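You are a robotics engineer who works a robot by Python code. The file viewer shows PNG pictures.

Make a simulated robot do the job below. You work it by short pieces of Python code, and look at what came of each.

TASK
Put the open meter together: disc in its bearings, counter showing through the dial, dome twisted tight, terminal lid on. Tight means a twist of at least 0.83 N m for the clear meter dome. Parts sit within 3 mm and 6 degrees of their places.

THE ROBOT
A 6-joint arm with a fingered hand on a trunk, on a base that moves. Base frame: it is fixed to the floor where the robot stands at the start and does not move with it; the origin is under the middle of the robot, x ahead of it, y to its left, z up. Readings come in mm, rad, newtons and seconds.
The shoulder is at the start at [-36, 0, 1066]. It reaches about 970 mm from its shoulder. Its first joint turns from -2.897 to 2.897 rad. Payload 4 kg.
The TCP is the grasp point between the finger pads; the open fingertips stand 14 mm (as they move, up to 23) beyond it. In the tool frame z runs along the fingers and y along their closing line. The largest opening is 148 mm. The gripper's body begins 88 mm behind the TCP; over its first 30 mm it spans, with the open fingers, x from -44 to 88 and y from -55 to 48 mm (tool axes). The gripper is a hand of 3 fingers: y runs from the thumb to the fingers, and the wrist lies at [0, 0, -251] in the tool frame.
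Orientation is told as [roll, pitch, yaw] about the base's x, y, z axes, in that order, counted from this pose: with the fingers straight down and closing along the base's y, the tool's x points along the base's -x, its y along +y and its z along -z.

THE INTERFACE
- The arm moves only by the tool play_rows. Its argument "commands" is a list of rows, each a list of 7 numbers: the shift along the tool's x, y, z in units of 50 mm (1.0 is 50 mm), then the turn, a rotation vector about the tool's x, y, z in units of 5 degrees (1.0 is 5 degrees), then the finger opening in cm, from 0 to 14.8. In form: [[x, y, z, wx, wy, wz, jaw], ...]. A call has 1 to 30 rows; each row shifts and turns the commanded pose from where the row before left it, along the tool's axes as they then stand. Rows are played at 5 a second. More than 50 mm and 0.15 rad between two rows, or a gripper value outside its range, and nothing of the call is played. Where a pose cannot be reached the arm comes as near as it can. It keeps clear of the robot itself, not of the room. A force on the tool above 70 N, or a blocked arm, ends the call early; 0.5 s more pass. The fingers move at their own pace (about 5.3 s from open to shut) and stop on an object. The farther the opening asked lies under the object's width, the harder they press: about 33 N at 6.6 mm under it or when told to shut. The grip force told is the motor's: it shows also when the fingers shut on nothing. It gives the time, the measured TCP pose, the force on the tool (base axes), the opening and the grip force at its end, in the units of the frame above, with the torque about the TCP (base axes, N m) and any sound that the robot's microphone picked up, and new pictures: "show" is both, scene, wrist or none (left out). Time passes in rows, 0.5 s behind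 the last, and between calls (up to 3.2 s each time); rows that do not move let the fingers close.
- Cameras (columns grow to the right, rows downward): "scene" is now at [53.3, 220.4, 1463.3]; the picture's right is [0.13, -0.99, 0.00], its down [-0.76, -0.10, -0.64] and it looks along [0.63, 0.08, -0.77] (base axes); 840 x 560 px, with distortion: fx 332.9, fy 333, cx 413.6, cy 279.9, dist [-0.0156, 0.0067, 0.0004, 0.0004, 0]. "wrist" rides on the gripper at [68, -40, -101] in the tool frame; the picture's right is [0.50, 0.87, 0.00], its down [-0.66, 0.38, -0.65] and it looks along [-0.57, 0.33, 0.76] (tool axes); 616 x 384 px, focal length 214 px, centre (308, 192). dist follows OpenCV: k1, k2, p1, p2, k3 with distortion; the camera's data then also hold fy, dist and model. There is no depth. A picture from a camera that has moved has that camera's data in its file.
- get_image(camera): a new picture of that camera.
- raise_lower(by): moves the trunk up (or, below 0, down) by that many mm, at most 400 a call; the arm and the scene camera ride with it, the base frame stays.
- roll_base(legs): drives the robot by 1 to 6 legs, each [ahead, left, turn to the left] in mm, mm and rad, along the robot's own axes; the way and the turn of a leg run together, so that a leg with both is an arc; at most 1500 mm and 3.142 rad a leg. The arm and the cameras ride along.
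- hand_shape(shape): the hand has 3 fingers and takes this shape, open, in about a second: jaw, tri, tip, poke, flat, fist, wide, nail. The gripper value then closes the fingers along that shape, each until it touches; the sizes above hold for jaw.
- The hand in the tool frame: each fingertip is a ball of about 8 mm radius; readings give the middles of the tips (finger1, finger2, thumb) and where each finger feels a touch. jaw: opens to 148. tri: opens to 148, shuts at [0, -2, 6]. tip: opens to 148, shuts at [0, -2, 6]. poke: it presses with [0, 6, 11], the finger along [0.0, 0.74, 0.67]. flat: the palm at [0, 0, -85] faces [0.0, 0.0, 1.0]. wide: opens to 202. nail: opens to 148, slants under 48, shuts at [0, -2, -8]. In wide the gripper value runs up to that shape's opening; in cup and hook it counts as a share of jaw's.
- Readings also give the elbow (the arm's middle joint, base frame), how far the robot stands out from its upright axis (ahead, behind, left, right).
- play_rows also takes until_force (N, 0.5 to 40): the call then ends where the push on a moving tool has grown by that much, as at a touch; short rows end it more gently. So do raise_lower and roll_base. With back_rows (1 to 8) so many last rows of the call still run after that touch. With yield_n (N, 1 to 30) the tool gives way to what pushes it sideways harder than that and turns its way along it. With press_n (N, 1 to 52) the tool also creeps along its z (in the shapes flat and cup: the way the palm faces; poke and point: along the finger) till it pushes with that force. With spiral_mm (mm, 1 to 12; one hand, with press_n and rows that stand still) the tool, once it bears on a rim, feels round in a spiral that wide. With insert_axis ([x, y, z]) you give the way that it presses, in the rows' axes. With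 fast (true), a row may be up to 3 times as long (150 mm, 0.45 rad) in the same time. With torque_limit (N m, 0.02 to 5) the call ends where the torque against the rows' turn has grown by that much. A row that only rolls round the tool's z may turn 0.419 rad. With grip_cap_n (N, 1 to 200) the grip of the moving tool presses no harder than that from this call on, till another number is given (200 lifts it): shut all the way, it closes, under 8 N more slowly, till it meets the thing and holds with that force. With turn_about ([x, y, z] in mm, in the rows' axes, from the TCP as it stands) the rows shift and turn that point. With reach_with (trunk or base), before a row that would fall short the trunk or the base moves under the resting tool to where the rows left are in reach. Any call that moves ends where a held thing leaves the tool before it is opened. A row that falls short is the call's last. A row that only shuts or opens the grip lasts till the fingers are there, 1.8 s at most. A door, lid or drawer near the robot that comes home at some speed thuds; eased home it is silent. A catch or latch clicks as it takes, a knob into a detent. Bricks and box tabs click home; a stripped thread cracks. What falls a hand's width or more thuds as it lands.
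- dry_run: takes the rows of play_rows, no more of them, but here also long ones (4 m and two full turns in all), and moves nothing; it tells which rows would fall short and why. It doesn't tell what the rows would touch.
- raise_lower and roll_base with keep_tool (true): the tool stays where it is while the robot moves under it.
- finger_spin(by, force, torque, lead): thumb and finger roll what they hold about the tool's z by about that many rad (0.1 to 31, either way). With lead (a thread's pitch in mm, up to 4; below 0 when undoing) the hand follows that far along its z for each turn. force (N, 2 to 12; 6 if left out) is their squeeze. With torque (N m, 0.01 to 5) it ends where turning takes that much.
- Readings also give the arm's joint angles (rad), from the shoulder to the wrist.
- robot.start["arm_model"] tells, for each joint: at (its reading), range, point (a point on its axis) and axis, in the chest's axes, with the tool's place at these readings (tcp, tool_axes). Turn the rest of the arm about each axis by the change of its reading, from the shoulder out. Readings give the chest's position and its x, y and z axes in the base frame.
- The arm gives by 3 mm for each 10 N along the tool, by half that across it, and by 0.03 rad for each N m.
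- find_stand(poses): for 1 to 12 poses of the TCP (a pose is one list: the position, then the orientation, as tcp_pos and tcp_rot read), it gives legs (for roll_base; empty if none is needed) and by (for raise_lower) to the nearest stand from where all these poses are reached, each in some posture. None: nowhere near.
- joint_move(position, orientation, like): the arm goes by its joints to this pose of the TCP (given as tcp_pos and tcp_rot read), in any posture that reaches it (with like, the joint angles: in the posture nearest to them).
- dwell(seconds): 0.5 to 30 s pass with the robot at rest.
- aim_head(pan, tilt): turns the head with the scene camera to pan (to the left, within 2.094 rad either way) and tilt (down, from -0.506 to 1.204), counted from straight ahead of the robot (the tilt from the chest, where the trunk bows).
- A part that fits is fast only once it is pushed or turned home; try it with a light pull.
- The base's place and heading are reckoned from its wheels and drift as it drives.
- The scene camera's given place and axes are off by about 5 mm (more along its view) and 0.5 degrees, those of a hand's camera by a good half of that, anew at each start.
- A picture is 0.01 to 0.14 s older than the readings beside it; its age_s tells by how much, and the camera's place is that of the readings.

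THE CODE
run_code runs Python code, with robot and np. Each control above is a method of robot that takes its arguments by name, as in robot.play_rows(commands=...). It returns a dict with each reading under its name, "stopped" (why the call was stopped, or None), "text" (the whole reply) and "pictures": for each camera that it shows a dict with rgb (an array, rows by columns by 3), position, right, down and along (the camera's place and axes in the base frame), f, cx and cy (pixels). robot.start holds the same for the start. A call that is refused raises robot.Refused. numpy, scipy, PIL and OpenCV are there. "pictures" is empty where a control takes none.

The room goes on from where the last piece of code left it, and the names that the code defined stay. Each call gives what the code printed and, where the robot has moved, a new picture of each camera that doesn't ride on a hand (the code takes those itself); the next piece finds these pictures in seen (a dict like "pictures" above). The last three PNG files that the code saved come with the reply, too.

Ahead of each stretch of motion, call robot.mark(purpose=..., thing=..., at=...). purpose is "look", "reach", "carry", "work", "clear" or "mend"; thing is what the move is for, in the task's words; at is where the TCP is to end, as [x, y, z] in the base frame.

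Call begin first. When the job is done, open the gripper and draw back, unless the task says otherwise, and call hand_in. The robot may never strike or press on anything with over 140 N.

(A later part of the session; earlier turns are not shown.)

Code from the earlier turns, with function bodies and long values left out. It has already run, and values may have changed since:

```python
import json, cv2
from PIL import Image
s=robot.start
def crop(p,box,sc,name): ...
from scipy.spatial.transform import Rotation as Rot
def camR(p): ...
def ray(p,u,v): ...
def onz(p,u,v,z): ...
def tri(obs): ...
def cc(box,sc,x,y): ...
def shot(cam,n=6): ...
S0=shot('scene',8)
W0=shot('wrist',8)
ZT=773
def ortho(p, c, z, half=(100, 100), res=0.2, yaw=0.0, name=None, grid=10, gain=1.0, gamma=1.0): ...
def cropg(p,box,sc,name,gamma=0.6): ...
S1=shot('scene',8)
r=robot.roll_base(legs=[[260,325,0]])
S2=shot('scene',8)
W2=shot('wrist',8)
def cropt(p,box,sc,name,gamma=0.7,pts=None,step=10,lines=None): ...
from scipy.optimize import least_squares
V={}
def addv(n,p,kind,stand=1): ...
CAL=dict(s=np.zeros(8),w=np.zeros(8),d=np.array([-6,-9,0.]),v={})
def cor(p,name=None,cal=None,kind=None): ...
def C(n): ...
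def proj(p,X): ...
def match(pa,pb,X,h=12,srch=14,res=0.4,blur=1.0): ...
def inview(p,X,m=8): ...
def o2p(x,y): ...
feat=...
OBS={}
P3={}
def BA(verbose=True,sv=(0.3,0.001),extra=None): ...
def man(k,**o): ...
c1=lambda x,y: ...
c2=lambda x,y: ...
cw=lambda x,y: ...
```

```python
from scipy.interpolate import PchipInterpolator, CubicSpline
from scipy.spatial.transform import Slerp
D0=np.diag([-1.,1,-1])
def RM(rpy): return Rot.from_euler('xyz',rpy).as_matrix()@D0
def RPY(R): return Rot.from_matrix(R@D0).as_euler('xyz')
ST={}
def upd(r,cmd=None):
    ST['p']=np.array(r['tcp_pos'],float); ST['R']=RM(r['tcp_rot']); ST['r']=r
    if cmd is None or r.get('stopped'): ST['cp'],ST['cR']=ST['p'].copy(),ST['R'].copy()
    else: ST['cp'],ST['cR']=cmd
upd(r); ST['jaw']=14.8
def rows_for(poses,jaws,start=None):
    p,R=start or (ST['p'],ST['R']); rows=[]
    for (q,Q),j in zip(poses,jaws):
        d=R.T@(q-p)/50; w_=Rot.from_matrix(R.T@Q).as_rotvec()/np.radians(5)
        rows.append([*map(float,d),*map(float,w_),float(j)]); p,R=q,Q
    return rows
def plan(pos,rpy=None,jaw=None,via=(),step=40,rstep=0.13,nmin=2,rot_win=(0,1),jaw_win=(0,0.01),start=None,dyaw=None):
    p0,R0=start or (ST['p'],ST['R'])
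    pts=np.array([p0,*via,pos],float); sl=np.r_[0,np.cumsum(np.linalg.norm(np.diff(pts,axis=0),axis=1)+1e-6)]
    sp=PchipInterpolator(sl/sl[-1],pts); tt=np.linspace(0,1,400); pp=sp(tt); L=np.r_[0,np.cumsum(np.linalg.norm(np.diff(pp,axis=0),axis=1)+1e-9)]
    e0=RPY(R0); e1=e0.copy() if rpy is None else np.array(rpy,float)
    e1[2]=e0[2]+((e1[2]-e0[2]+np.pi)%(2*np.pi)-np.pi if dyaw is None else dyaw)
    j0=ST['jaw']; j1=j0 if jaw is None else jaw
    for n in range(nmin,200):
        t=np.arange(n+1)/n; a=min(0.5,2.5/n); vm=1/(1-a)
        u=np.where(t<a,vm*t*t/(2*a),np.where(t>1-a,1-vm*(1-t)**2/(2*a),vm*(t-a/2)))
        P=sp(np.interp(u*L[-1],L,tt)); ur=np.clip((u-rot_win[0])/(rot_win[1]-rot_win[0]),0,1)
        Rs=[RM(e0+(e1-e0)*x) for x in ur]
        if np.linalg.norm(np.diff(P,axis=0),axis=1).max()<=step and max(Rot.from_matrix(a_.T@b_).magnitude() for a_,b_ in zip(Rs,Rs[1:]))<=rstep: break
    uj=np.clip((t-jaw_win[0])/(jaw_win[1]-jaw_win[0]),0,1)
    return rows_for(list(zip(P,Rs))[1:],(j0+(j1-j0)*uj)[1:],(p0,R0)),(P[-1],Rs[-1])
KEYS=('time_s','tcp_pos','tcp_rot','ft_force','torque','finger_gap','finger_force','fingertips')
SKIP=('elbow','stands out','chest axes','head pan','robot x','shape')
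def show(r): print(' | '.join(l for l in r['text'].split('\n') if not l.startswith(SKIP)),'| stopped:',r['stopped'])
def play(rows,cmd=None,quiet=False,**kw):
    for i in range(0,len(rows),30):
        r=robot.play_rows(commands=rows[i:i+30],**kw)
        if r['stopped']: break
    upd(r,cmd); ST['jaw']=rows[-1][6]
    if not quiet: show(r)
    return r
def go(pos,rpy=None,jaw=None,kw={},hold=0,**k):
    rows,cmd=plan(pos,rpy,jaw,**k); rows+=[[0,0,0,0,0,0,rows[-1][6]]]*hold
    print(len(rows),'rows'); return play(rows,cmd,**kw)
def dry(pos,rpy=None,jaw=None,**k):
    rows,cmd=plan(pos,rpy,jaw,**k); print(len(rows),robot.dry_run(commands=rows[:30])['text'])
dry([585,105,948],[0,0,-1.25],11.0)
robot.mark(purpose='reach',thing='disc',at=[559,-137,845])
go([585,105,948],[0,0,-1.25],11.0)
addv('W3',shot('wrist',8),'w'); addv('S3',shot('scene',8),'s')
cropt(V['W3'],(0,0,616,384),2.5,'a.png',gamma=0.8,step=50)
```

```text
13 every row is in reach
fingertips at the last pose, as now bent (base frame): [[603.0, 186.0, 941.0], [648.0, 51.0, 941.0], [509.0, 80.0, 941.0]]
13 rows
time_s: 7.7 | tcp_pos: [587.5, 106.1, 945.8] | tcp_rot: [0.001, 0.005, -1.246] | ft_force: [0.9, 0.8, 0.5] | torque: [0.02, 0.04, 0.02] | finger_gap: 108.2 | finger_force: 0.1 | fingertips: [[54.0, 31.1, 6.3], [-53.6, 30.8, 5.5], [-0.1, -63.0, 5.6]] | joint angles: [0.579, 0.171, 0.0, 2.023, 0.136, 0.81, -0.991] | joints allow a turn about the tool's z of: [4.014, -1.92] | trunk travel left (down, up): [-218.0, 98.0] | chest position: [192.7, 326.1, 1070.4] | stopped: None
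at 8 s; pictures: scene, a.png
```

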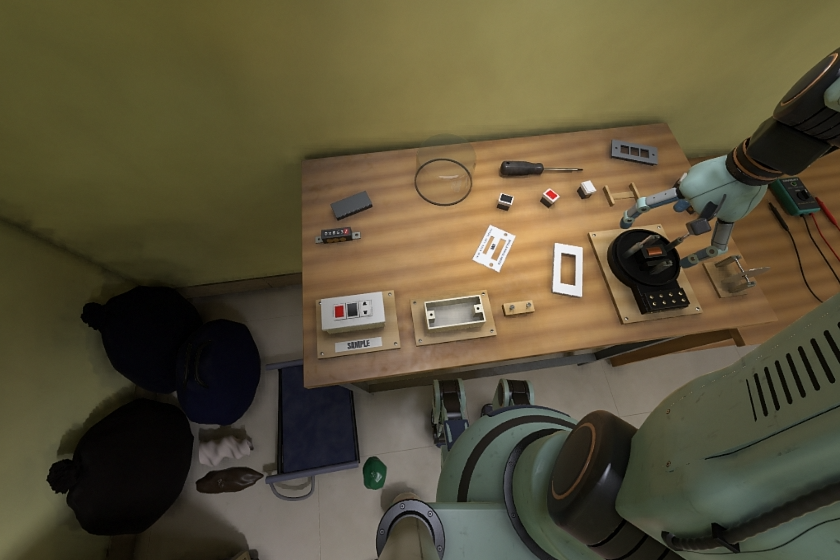

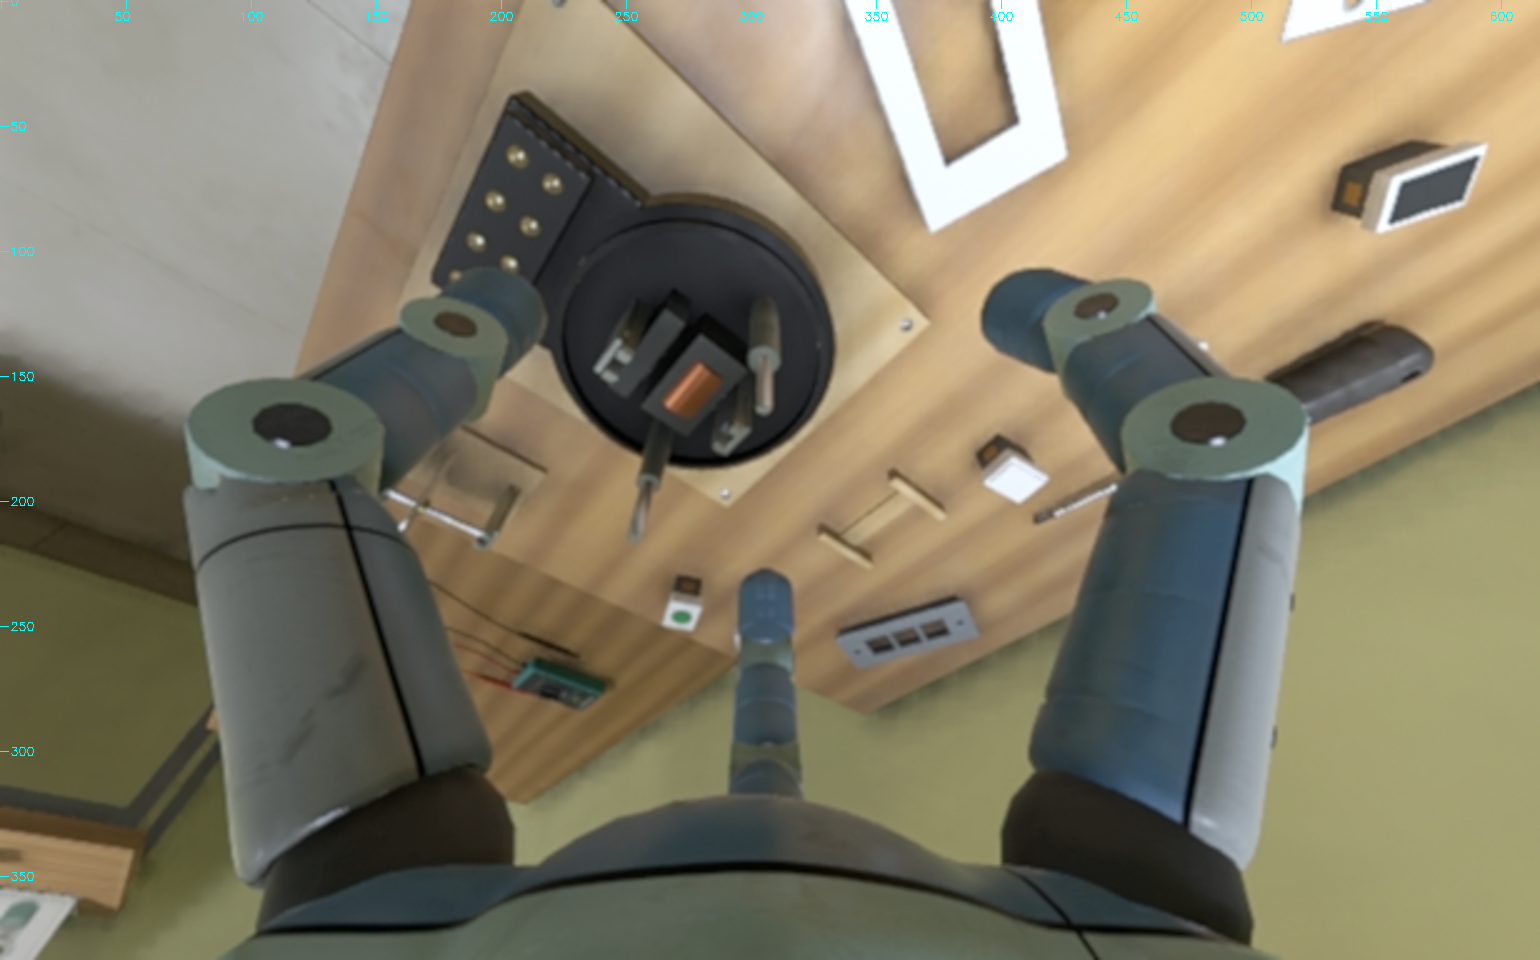

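```python
cropt(C('W3'),(215,105,345,225),9,'a.png',gamma=0.6,pts=[P3[k] for k in('pinR','pinL','shR','shL','fkN','fkF')])
cropt(C('W3'),(140,20,300,230),5,'b.png',gamma=0.6,pts=[P3[k] for k in('hub','skN','skF','t1','t4')])
cropt(C('S3'),(600,140,790,300),6,'c.png',gamma=0.7,pts=[ST['p']+ST['R']@np.array(t) for t in ST['r']['fingertips']])
print({k:v for k,v in V['W3'].items() if k!='rgb'})
print(ST['R'].T@(V['W3']['position']-ST['p']))
```

```text
{'position': array([ 529.4,  157. , 1047.4]), 'right': array([0.6608, 0.7505, 0.0034]), 'down': array([ 0.5691, -0.504 ,  0.6498]), 'along': array([ 0.4894, -0.4274, -0.7602]), 'f': 214.1, 'cx': 308.0, 'cy': 192.0, 'age_s': 0.078, 'kind': 'w', 'stand': 1}
[  67.28652051  -38.71800775 -101.30360326]
at 8 s; pictures: a.png, b.png, c.png
```

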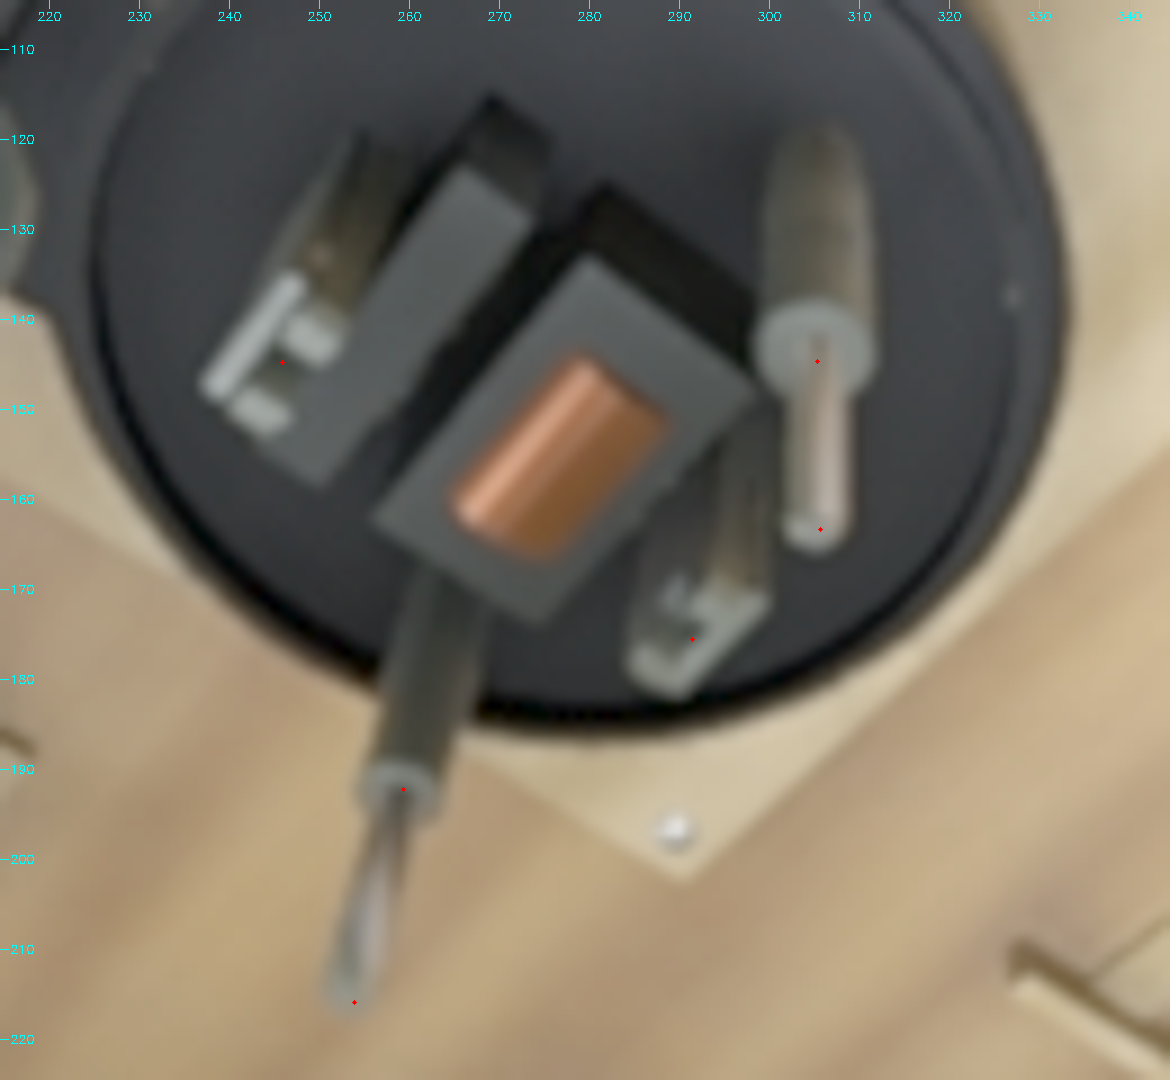

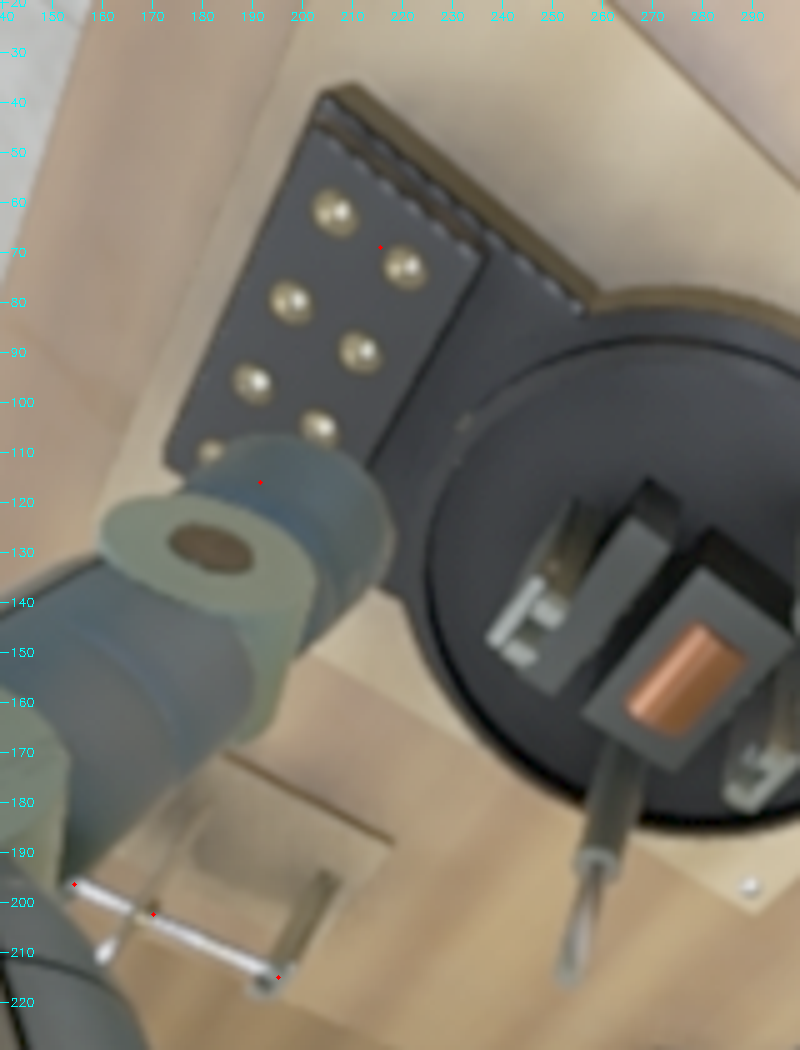

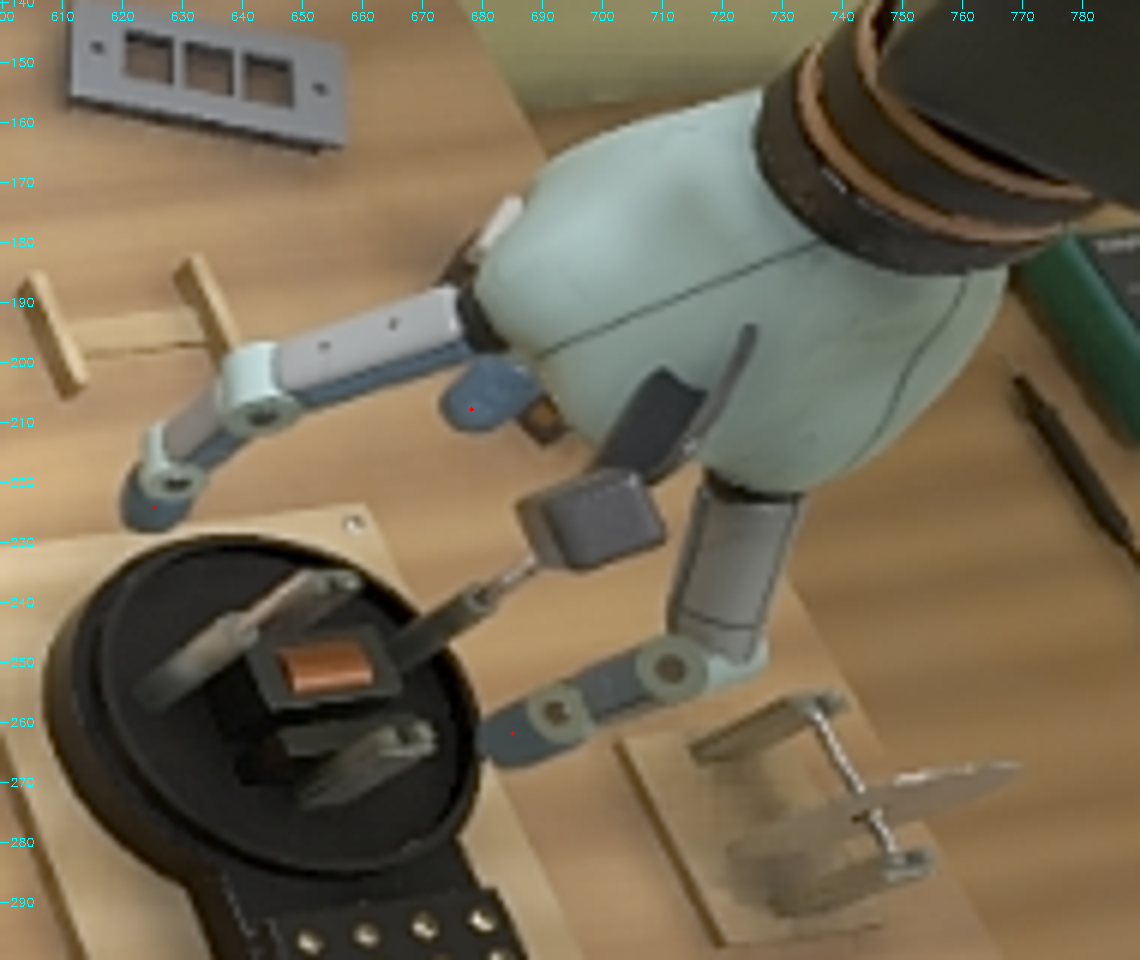

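```python
r=robot.dwell(seconds=0.5); show(r); upd(r,(ST['cp'],ST['cR']))
q=robot.get_image(camera='wrist')['pictures']['wrist']
print(q['position'],V['W3']['position'],ST['R'].T@(q['position']-ST['p']))
print(ST['R'].T@camR(q))
print(RM(s['tcp_rot']).T@(W0['position']-s['tcp_pos']));print(RM(s['tcp_rot']).T@camR(W0))
print(RM([-0.001,0,-0.002]).T@(W2['position']-[598.0, 378.9, 1092.4]))
```

```text
time_s: 8.2 | tcp_pos: [587.3, 106.4, 945.9] | tcp_rot: [0.0, 0.004, -1.244] | ft_force: [-0.2, 0.7, -0.3] | mean force: [-0.18, 0.05, 0.37] | torque: [0.05, 0.02, -0.01] | finger_gap: 108.2 | finger_force: 0.0 | fingertips: [[54.0, 31.1, 6.3], [-53.6, 30.8, 5.5], [-0.1, -63.0, 5.6]] | joint angles: [0.578, 0.171, 0.0, 2.025, 0.133, 0.81, -0.991] | trunk travel left (down, up): [-218.0, 98.0] | chest position: [193.9, 326.0, 1072.4] | stopped: None
[ 529.2  157.4 1047.4] [ 529.4  157.  1047.4] [  67.35703321  -38.65355466 -101.23138244]
[[ 0.49983465 -0.65605314 -0.56542381]
 [ 0.86608783  0.37849479  0.32654932]
 [-0.00020067 -0.65302943  0.75734437]]
[  69.3         -39.30138038 -101.36074931]
[[ 0.4989     -0.6555     -0.5669    ]
 [ 0.86669987  0.37694581  0.32675644]
 [-0.0005667  -0.65437727  0.75627362]]
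[  67.12086565  -39.73480108 -100.46031544]
at 8 s; pictures: scene
```

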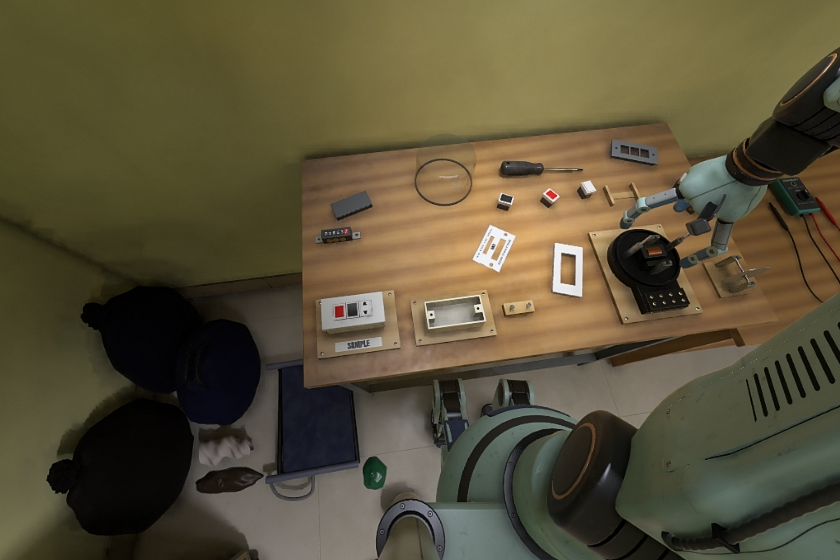

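```python
a_=np.arccos(0.7566)
RCT=np.array([[0.5,np.sqrt(.75),0],[-np.sqrt(.75)*np.cos(a_),0.5*np.cos(a_),-np.sin(a_)],[-np.sqrt(.75)*np.sin(a_),0.5*np.sin(a_),np.cos(a_)]]).T
CT=np.array([68.4,-39.5,-101.0])
def tool_of(p):
    U,_,Vt=np.linalg.svd(camR(p)); R=U@Vt@RCT.T; return np.array(p['position'])-R@CT,R
LOG=[]
def upd(r,cmd=None):
    q=robot.get_image(camera='wrist')['pictures']['wrist']
    ST['p'],ST['R']=tool_of(q); ST['r']=r
    LOG.append(np.r_[ST['R'].T@(np.array(r['tcp_pos'])-ST['p']),Rot.from_matrix(ST['R'].T@RM(r['tcp_rot'])).as_rotvec()])
    msg='true %s %s'%(ST['p'].round(1),RPY(ST['R']).round(4))
    if cmd is not None: msg+=' err %s %s'%((ST['p']-cmd[0]).round(1),Rot.from_matrix(ST['R']@cmd[1].T).as_rotvec().round(4))
    print(msg)
for n in('W0','W2','W3'):
    p_,R_=tool_of(V[n]); print(n,p_.round(1),RPY(R_).round(4))
upd(r)
addv('W3',shot('wrist',8),'w'); addv('S3',shot('scene',8),'s')
print(V['S3']['position'],V['S3']['along'],V['S2']['position'],V['S2']['along'])
def auto(n,ks=None,ref='S2',thr=0.85,h=12,srch=8,blur=1.3):
    out=[]
    for k in ks or feat:
        if k not in OBS or ref not in OBS[k] or not inview(C(n),P3[k]): continue
        X=onz(C(ref),*OBS[k][ref],P3[k][2])
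        q,sc=match(C(ref),C(n),X,h=h,srch=srch,blur=blur); out.append((k,round(float(sc),2)))
        if sc>thr: OBS[k][n]=q
    print(n,out)
for k in('mFL','t1','t4'): del OBS[k]
del OBS['w2']['W2']
auto('W3')
c3=lambda x,y:cc((215,105),9,x,y); c3b=lambda x,y:cc((140,20),5,x,y)
man('pinR',W3=c3(352,992));man('pinL',W3=c3(815,524));man('shL',W3=c3(815,352));man('shR',W3=c3(400,793))
man('coreA',W3=c3(590,255),S2=c2(525,343),S1=c1(360,372)); man('coreB',W3=c3(757,392),S1=c1(337,288)); man('coreC',W3=c3(535,626),S2=c2(655,232),S1=c1(515,271)); man('coreD',W3=c3(369,518),S2=c2(695,324),S1=c1(541,350))
man('lowA',W3=c3(462,164),S2=c2(547,408),S1=c1(368,422)); man('lowB',W3=c3(534,218),S2=c2(531,373),S1=c1(360,388))
for k,(a,b,c) in dict(tA1=((335,214),(595,710),(395,700)),tA2=((291,303),(671,699),(472,693)),tA3=((252,384),(749,689),(551,686)),tB1=((405,268),(570,655),(381,657)),tB2=((360,354),(647,645),(460,649)),tB3=((320,430),(724,635),(538,641))).items():
    man(k,W3=c3b(*a),S2=c2(*b),S1=c1(*c))
BA()
```

```text
W0 [ 341.4   54.2 1092.1] [-0.0002 -0.0003 -0.0013]
W2 [ 599.2  378.9 1091.9] [ 0.0014  0.0008 -0.0024]
W3 [588.5 105.4 946. ] [ 0.0002  0.0064 -1.2455]
true [588.4 105.8 946. ] [-0.0004  0.0051 -1.2441]
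[ 292.2  536.4 1442.5] [ 0.3799 -0.001  -0.925 ] [ 292.   535.7 1442.6] [ 0.3799 -0.0008 -0.925 ]
W3 [('dB', 0.84), ('mBL', 0.94), ('mBR', 0.94), ('mFR', 0.24), ('w1', 0.99), ('w2', 0.99), ('st', 0.0)]
s [ 2.7328  1.181   7.9367 -0.0054 -0.     -0.0049  0.0022  0.0021] 
w [ 0.6797  0.3439  0.26    0.0008  0.002   0.002   0.0006 -0.0008] 
 sd [1.0684 1.407  2.3009 0.0021 0.0026 0.0023 0.0033 0.0021] 
d [-1.4411 -0.0061  0.0003]
S0 18 rms 0.17 [ 0.066  -0.007  -0.0266 -0.0001 -0.0002 -0.0004] []
S1 39 rms 0.23 [-0.0372 -0.0211  0.0392 -0.     -0.     -0.0001] []
W0 17 rms 0.56 [-0.0291  0.0282  0.0181  0.      0.0002  0.0005] [('shR', np.float64(1.4)), ('shL', np.float64(1.3))]
S2 41 rms 0.26 [-0.0151  0.0215 -0.0156  0.0002  0.0003  0.0005] []
W2 12 rms 0.19 [ 0.0145 -0.0076 -0.0029 -0.0002 -0.0002  0.0003] []
W3 20 rms 0.23 [ 0.001  -0.0139 -0.0122  0.0002 -0.0003 -0.0007] []
dA [695.9 358.8 779.4] [2.  1.1 3.9] 5
dB [667.6 305.5 779. ] [1.8 1.  3.8] 5
dC [578.6 350.6 778.8] [1.4 0.9 3.9] 5
dD [607.5 405.7 779.8] [1.6 1.1 3.9] 5
dM [639.7 358.3 779.6] [1.7 1.  3.9] 5
mBL [666.8 135.  787.2] [1.7 1.3 3.6] 6
mBR [688.  -19.4 787.7] [1.9 2.1 3.5] 3
mFR [493.8 -48.1 786.5] [1.3 1.9 3.3] 3
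b1 [508.4 532.  786. ] [1.3 1.7 4.3] 2
b3 [427.3 520.7 788.4] [1.3 1.6 4.3] 3
b4 [446.7 378.4 788.8] [1.1 0.9 3.9] 4
s1 [525.  582.1 788.1] [1.5 1.9 4.1] 4
s2 [421.7 568.2 788.1] [1.1 1.8 4.1] 4
s3 [402.7 709.8 787.8] [1.4 2.7 4.4] 4
sL [421.2 639.9 787.7] [1.3 2.2 4.2] 4
w1 [644.7 221.5 788.4] [1.5 1.  3.5] 6
w2 [633.9 164.9 788.5] [1.6 1.1 3.6] 5
w3 [519.4 187.8 788.5] [1.2 1.1 3.6] 4
w4 [530.1 246.  789.4] [1.3 0.9 3.7] 4
cR [667.2 661.4 781.4] [2.6 2.6 4.6] 3
st [ 524.5 -107.4  779.7] [1.6 2.6 3.6] 2
pinR [616.4   6.6 892.3] [1.5 1.8 2.9] 4
pinL [604.   90.3 891.9] [1.4 1.4 3. ] 4
shR [615.7   6.8 856.2] [1.5 1.8 3.1] 4
shL [604.8  89.2 855.4] [1.4 1.4 3.2] 4
hub [ 557.1 -133.4  821. ] [1.7 2.6 3.4] 2
fkN [566.3  42.2 851.7] [1.6 1.8 3.3] 2
fkF [624.3  50.5 852.6] [1.9 1.9 3.4] 2
skN [ 536.5 -135.3  823.9] [1.7 2.6 3.4] 2
skF [ 594.3 -126.5  824. ] [1.9 2.7 3.4] 2
coreA [586.4  69.3 833.2] [1.4 1.6 3.5] 3
coreB [612.6  72.6 833.8] [1.6 1.6 3.6] 2
coreC [618.7  25.8 833.6] [1.6 1.9 3.4] 3
coreD [593.1  21.5 832.4] [1.4 1.9 3.3] 3
lowA [568.8  67.3 834. ] [1.2 1.5 3.3] 3
lowB [578.5  69.  834.8] [1.3 1.5 3.3] 3
tA1 [496.7  62.3 815.9] [1.  1.4 3.2] 3
tA2 [499.3  42.5 815.9] [1.  1.5 3.2] 3
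tA3 [502.   22.5 815.6] [1.  1.6 3.2] 3
tB1 [510.5  64.3 815.5] [1.  1.4 3.2] 3
tB2 [513.4  44.1 815.2] [1.  1.6 3.2] 3
tB3 [516.2  24.3 815. ] [1.1 1.7 3.2] 3
at 8 s; pictures: none, as the robot has not moved
```

```python
TY=0.14; EX=np.array([np.cos(TY),np.sin(TY),0]); EY=np.array([-np.sin(TY),np.cos(TY),0]); EZ=np.array([0,0,1.])
Y=TY-np.pi/2
tgt=np.array([557.1,-133.4,888])+3*EX
go(tgt,[0,0,Y],6.0,via=[[570,-50,940]],step=30)
addv('W4',shot('wrist',8),'w'); addv('S4',shot('scene',8),'s')
cropt(C('W4'),(0,0,616,384),2.5,'a.png',gamma=0.8,step=50,pts=[P3[k] for k in('hub','skN','skF','st','mBR')])
```

```text
12 rows
true [ 557.3 -133.5  888.3] [ 0.0034 -0.0035 -1.4338] err [-2.8 -0.5  0.3] [-0.003  -0.0038 -0.003 ]
time_s: 10.9 | tcp_pos: [556.1, -133.8, 890.0] | tcp_rot: [0.002, -0.002, -1.434] | ft_force: [0.5, 0.1, 0.1] | torque: [-0.01, 0.0, -0.01] | finger_gap: 59.2 | finger_force: 0.1 | fingertips: [[31.6, 18.9, 5.5], [-31.5, 19.6, 6.2], [0.2, -38.3, 6.8]] | joint angles: [0.967, 0.611, 0.0, 1.531, 0.18, 0.904, -1.21] | joints allow a turn about the tool's z of: [4.189, -1.745] | trunk travel left (down, up): [-218.0, 98.0] | chest position: [193.9, 325.9, 1072.4] | stopped: None
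at 11 s; pictures: scene, a.png
```

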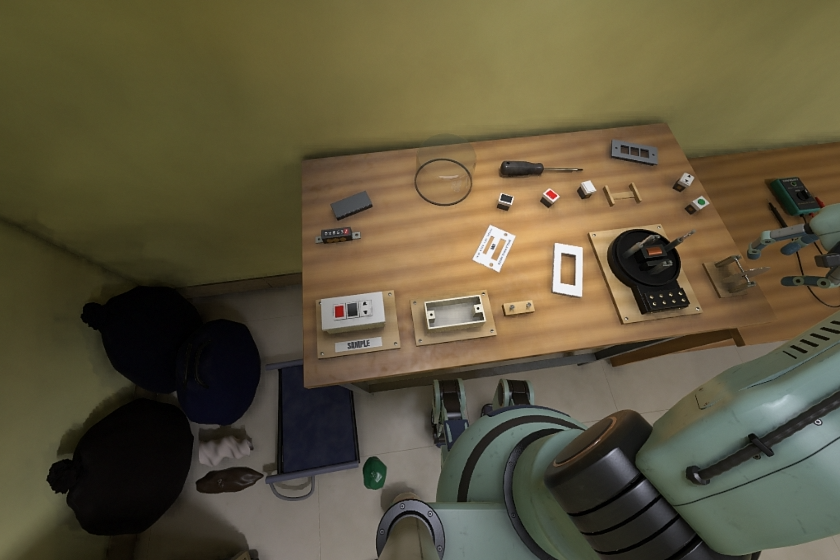

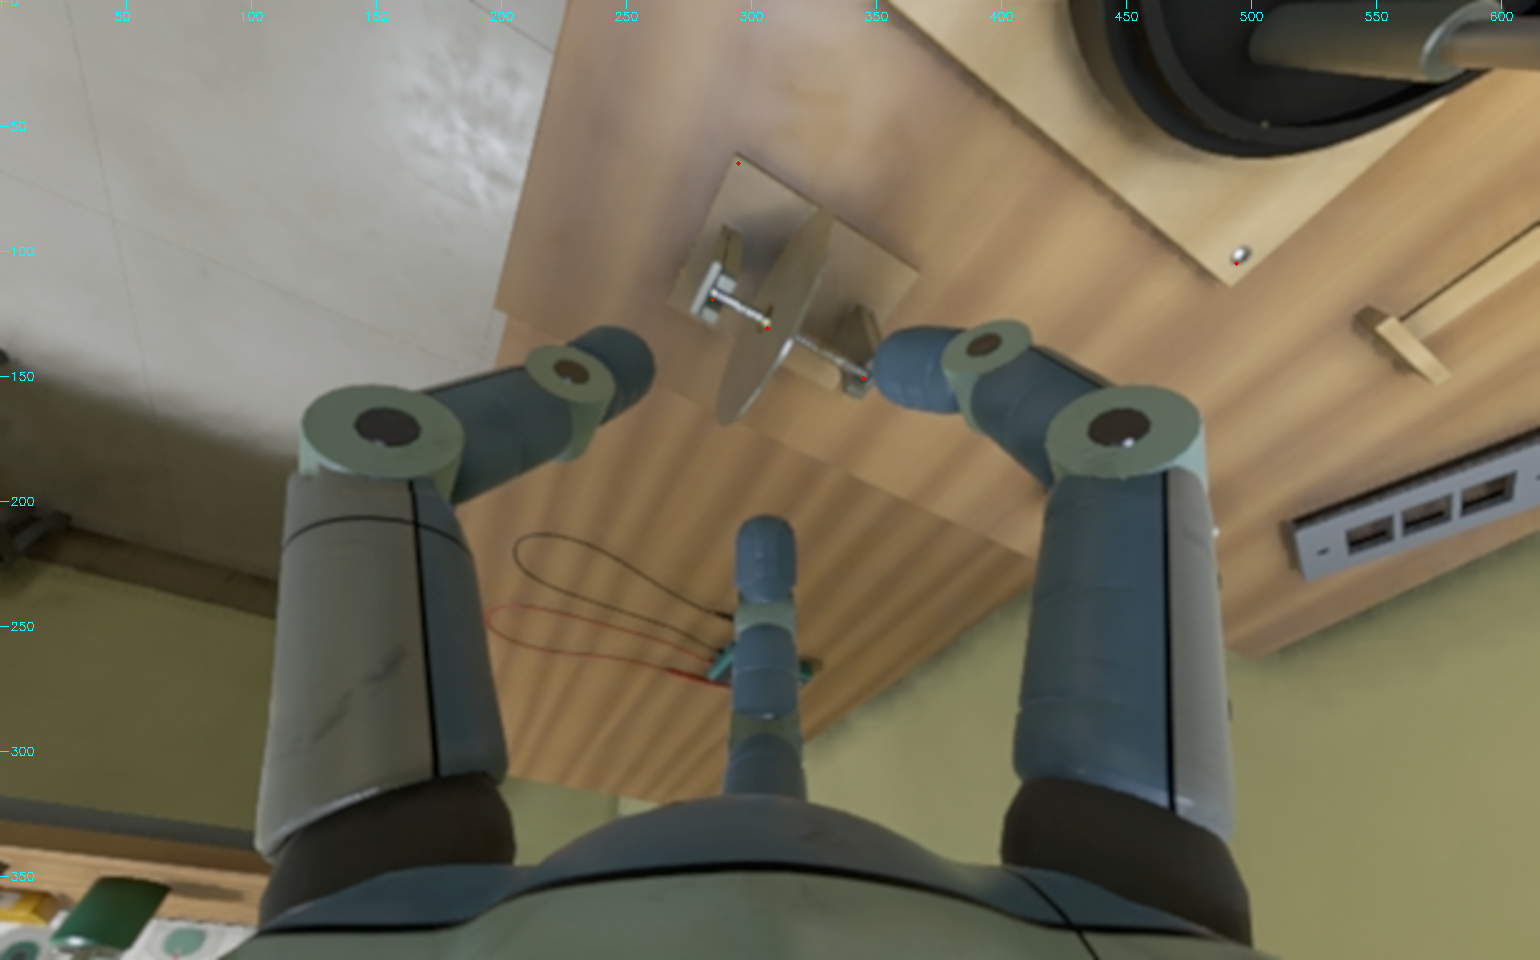

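```python
cropt(C('W4'),(255,55,375,180),9,'a.png',gamma=0.9)
cropt(C('W4'),(420,0,616,160),6,'b.png',gamma=0.7)
cropt(C('W3'),(145,165,225,225),14,'c.png',gamma=1.0)
print(V['S4']['position'])
```

```text
[ 292.3  536.3 1442.6]
at 11 s; pictures: a.png, b.png, c.png
```

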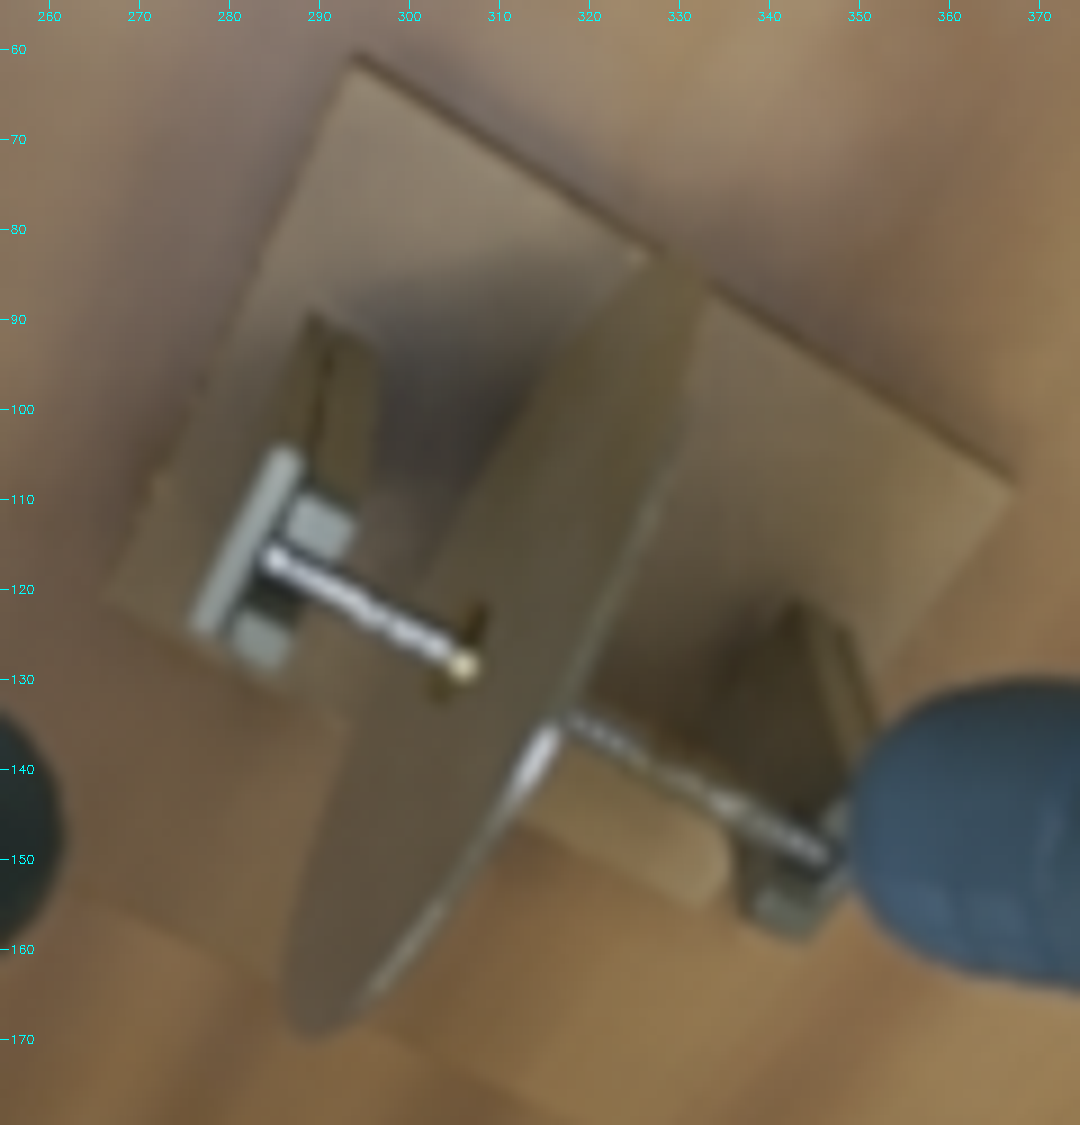

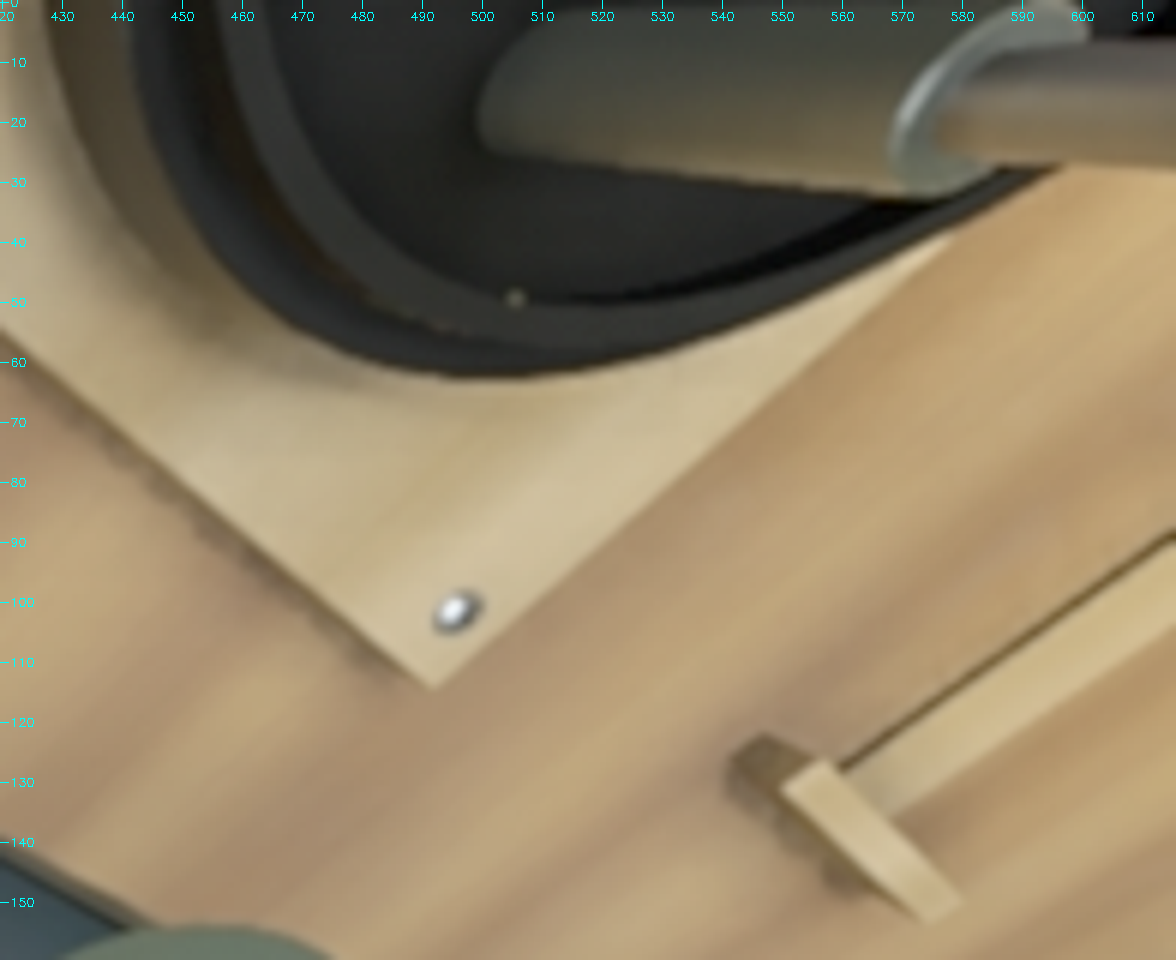

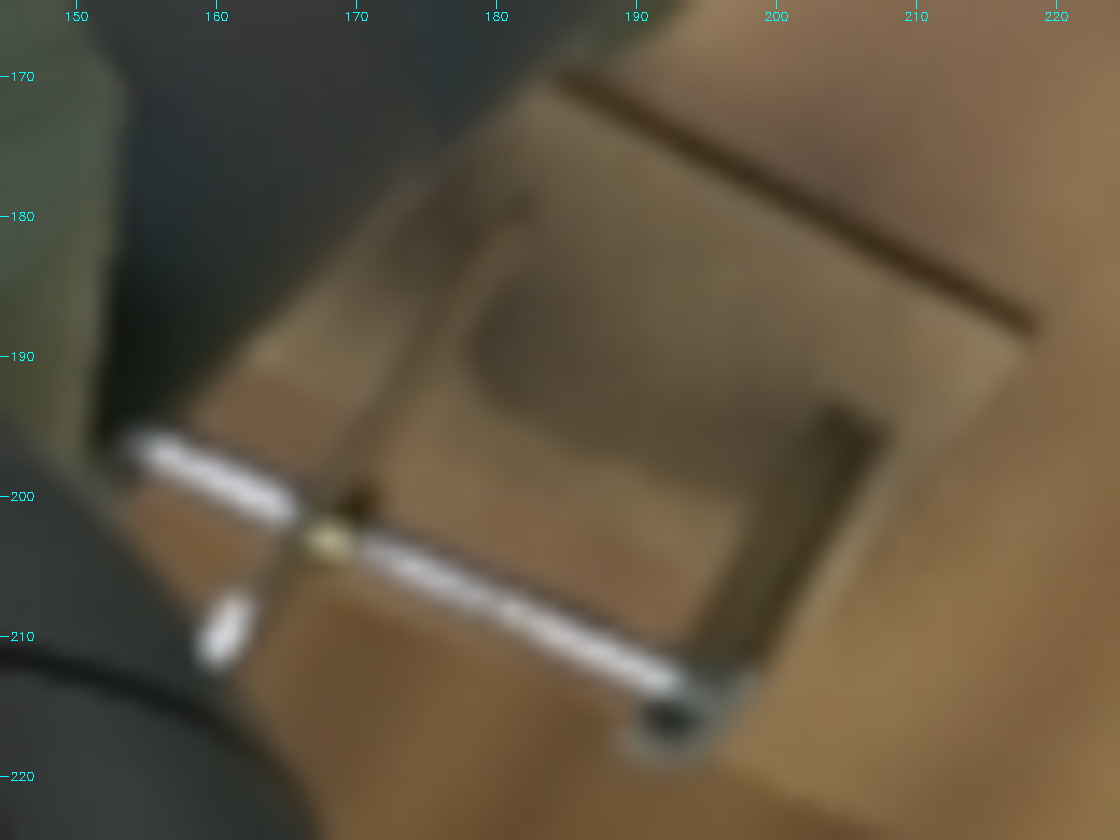

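```python
c4=lambda x,y:cc((255,55),9,x,y); c4b=lambda x,y:cc((420,0),6,x,y); c3c=lambda x,y:cc((145,165),14,x,y)
del OBS['st']; 
for k in('shR','shL'): del OBS[k]['W0']
man('mBR',W4=c4b(458,612))
man('bdBR',W4=c4b(433,690),W3=c3(683,885),S2=c2(645,70),S1=c1(637,187))
man('stFL',W4=c4(354,64),S2=c2(1130,657),S1=c1(1008,704))
man('stBL',W4=c4(1015,490),S2=c2(989,383),W3=c3c(1033,338))
man('hub',W4=c4(460,655))
man('skN',W4=c4(283,582))
man('Hc',W4=c4b(928,923),W3=cc((0,0),2.5,868,568))
BA(verbose=['hub','skN','skF','stFL','stBL','bdBR','pinL','pinR','fkN','fkF','dM','coreA','coreD','lowB','shL','shR'])
def circ(c,r,a,b,n=60): 
    t=np.linspace(0,2*np.pi,n); return np.array(c)+r*(np.outer(np.cos(t),a)+np.outer(np.sin(t),b))
def pdist(poly,q):
    a=poly[:-1];d=poly[1:]-a; out=[]
    for x in q:
        t=np.clip(((x-a)*d).sum(1)/(d*d).sum(1),0,1); e=x-(a+t[:,None]*d); i=np.argmin((e*e).sum(1)); out.append(np.sign(d[i,0]*e[i,1]-d[i,1]*e[i,0])*np.linalg.norm(e[i]))
    return np.array(out)
pts={'W4':[c4(*a) for a in[(682,256),(615,290),(520,405),(440,555),(345,750),(292,915),(283,1000),(312,1038),(375,988),(440,905),(535,757),(652,515),(700,340)]],
'S2':[c2(*a) for a in[(1528,420),(1390,433),(1130,535),(1420,468)]],
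'S1':[c1(*a) for a in[(1235,400),(1300,450),(995,555),(1085,437),(1255,520)]]}
def f(x):
    L=circ(x[:3],x[3],EY,EZ,200); return np.concatenate([pdist(proj(C(n),L),np.array(q)) for n,q in pts.items()])
rs=least_squares(f,[557,-133,821,35]); print(rs.x,rs.fun.round(1)); DISC=rs.x
cropt(C('W4'),(255,55,375,180),9,'a.png',gamma=0.9,lines=[circ(DISC[:3],DISC[3],EY,EZ),[DISC[:3]-22*EX,DISC[:3]+38*EX]])
```

```text
s [ 3.6772  0.9346  8.3076 -0.0052 -0.     -0.0047  0.0029  0.0028] 
w [ 0.919   0.3587 -0.9589  0.0007  0.0018  0.0026  0.0019 -0.0002] 
 sd [0.9966 1.3877 2.1307 0.0019 0.0022 0.0019 0.0032 0.0021] 
d [-0.5726  1.4992 -0.0007]
S0 17 rms 0.16 [ 0.0359 -0.0258 -0.0439 -0.0004  0.0001 -0.0003] []
S1 41 rms 0.23 [-0.0077 -0.0159  0.039  -0.     -0.0003  0.    ] []
W0 15 rms 0.31 [-0.0283  0.0421 -0.0826  0.0003  0.0005  0.0002] []
S2 43 rms 0.32 [-0.007   0.0256 -0.0087  0.0004  0.0002  0.0002] [('hub', np.float64(1.0))]
W2 12 rms 0.19 [ 0.0294 -0.0269  0.0137 -0.0003 -0.0003  0.0004] []
W3 23 rms 0.29 [-0.0671  0.1165  0.0577  0.0003 -0.0002 -0.0006] []
W4 7 rms 0.31 [ 0.0449 -0.1156  0.0248 -0.0003  0.0001 -0.0001] []
dM [638.7 358.2 781.9] [1.4 1.  3.2] 5
pinR [615.5   8.1 893.8] [1.3 1.2 2.5] 4
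pinL [603.2  91.4 893.5] [1.2 1.1 2.6] 4
shR [615.    8.2 858.1] [1.4 1.5 2.8] 3
shL [603.6  90.8 858.6] [1.3 1.2 2.8] 3
hub [ 554.1 -130.   824. ] [1.1 1.3 2.7] 3
fkN [565.6  43.5 853.5] [1.4 1.4 2.9] 2
fkF [623.5  51.8 854.3] [1.8 1.5 3. ] 2
skN [ 537.2 -134.   824.6] [1.1 1.3 2.6] 3
skF [ 593.7 -124.7  825.4] [1.7 2.  3. ] 2
coreA [585.8  70.5 835. ] [1.2 1.3 3. ] 3
coreD [592.4  22.8 834.1] [1.2 1.4 2.9] 3
lowB [577.9  70.2 836.6] [1.1 1.2 2.8] 3
bdBR [695.5 -24.5 788.4] [1.3 1.2 2.5] 4
stFL [ 522.  -104.9  784.1] [1.  1.2 2.6] 3
stBL [600.4 -94.  783. ] [1.2 1.2 2.6] 3
[ 554.62156483 -130.05388982  823.65135505   37.44174238] [ 0.4 -0.2 -0.8  0.  -0.4 -0.2  0.   0.   0.3  0.3 -0.2 -0.7 -0.3 -0.3 -0.1 -0.2  1.1  0.4  0.1  0.3 -0.3  0.1]
at 11 s; pictures: a.png
```

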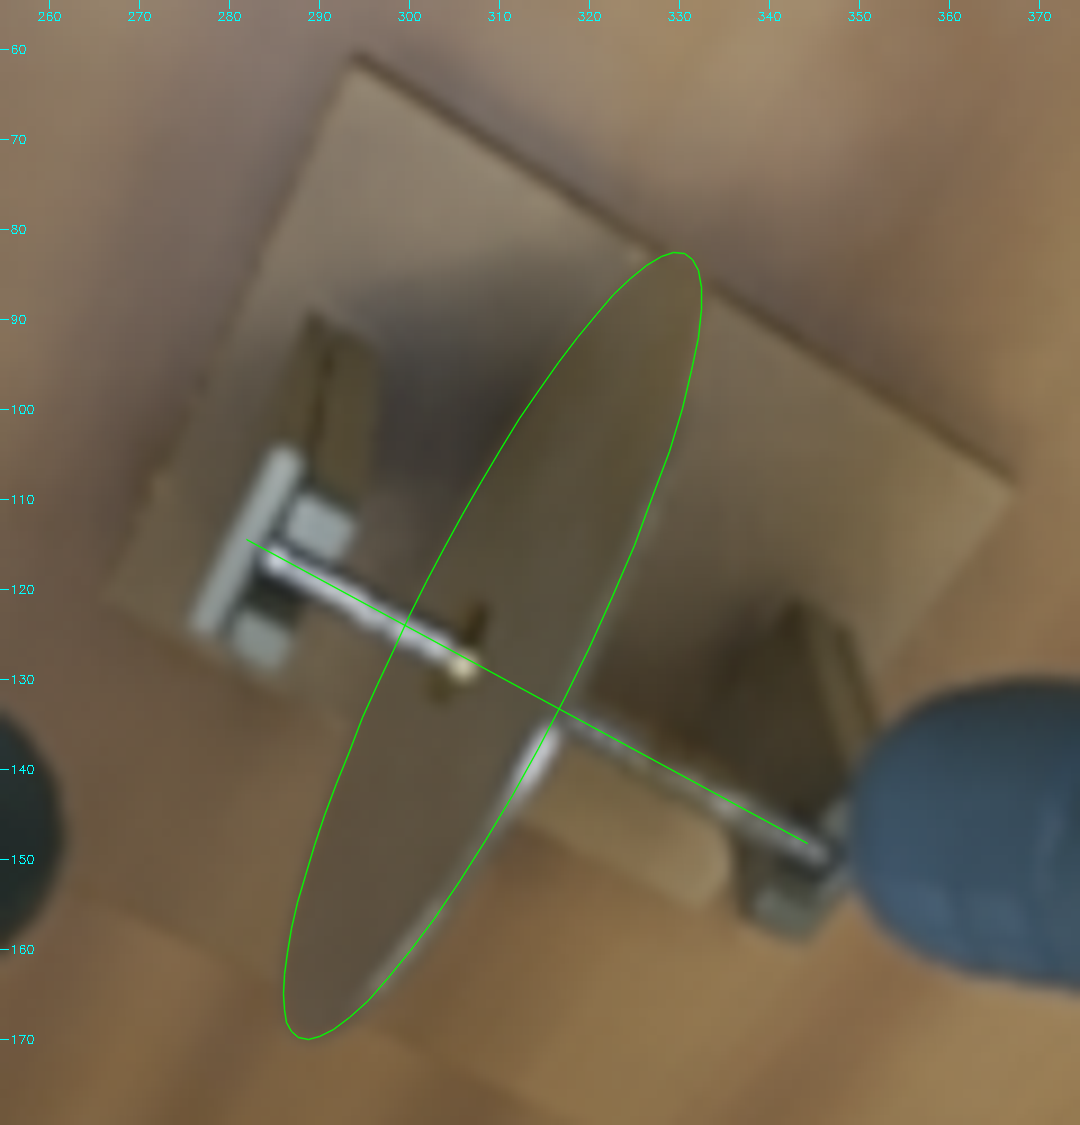

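```python
TC=dict(position=CT,right=RCT[:,0],down=RCT[:,1],along=RCT[:,2],f=214.1,cx=308.,cy=192.,kind='w',rgb=V['W4']['rgb'])
def onplane(p,u,v,p0,n):
    o,d=ray(p,u,v); return o+d*((np.array(p0)-o)@n)/(d@n)
e1=np.array([np.sqrt(.75),.5,0]); n1=np.array([.5,-np.sqrt(.75),0])
for off in(9,11):
  for nm,caps in dict(o148=[(1190,425),(1153,284)],o108=[(1208,424),(1095,306)],o59=[(1118,427),(984,345)]).items():
    o=[]
    for c in caps:
        X=onplane(TC,*cc((0,0),2.5,*c),n1*off,n1); o.append((round(X@e1,1),round(X[2],1)))
    print(off,nm,np.array(o).tolist())
ims=[]
for n,r_ in(('W2',82),('W3',62.1),('W4',37.6)):
    T=cor(dict(TC,rgb=V[n]['rgb'])); Ls=[]
    for a in(30,150,270):
        c=np.array([r_*np.cos(np.radians(a)),r_*np.sin(np.radians(a)),6]); d=c-CT; d/=np.linalg.norm(d); u=np.cross(d,EZ);u/=np.linalg.norm(u); Ls.append(circ(c,8,u,np.cross(d,u)))
    cropt(T,(110,70,510,270),3,'t.png',lines=Ls,step=50); ims.append(np.array(Image.open('t.png')))
Image.fromarray(np.vstack(ims)).save('a.png')
cropt(C('S4'),(730,190,840,300),8,'b.png')
import os; os.remove('t.png')
```

```text
9 o148 [[65.6, -45.9], [77.0, -14.2]]
9 o108 [[67.1, -46.8], [68.6, -13.0]]
9 o59 [[59.1, -41.8], [50.8, -9.6]]
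11 o148 [[64.7, -47.8], [75.7, -17.1]]
11 o108 [[66.2, -48.6], [67.6, -16.0]]
11 o59 [[58.5, -43.8], [50.4, -12.6]]
at 11 s; pictures: a.png, b.png
```

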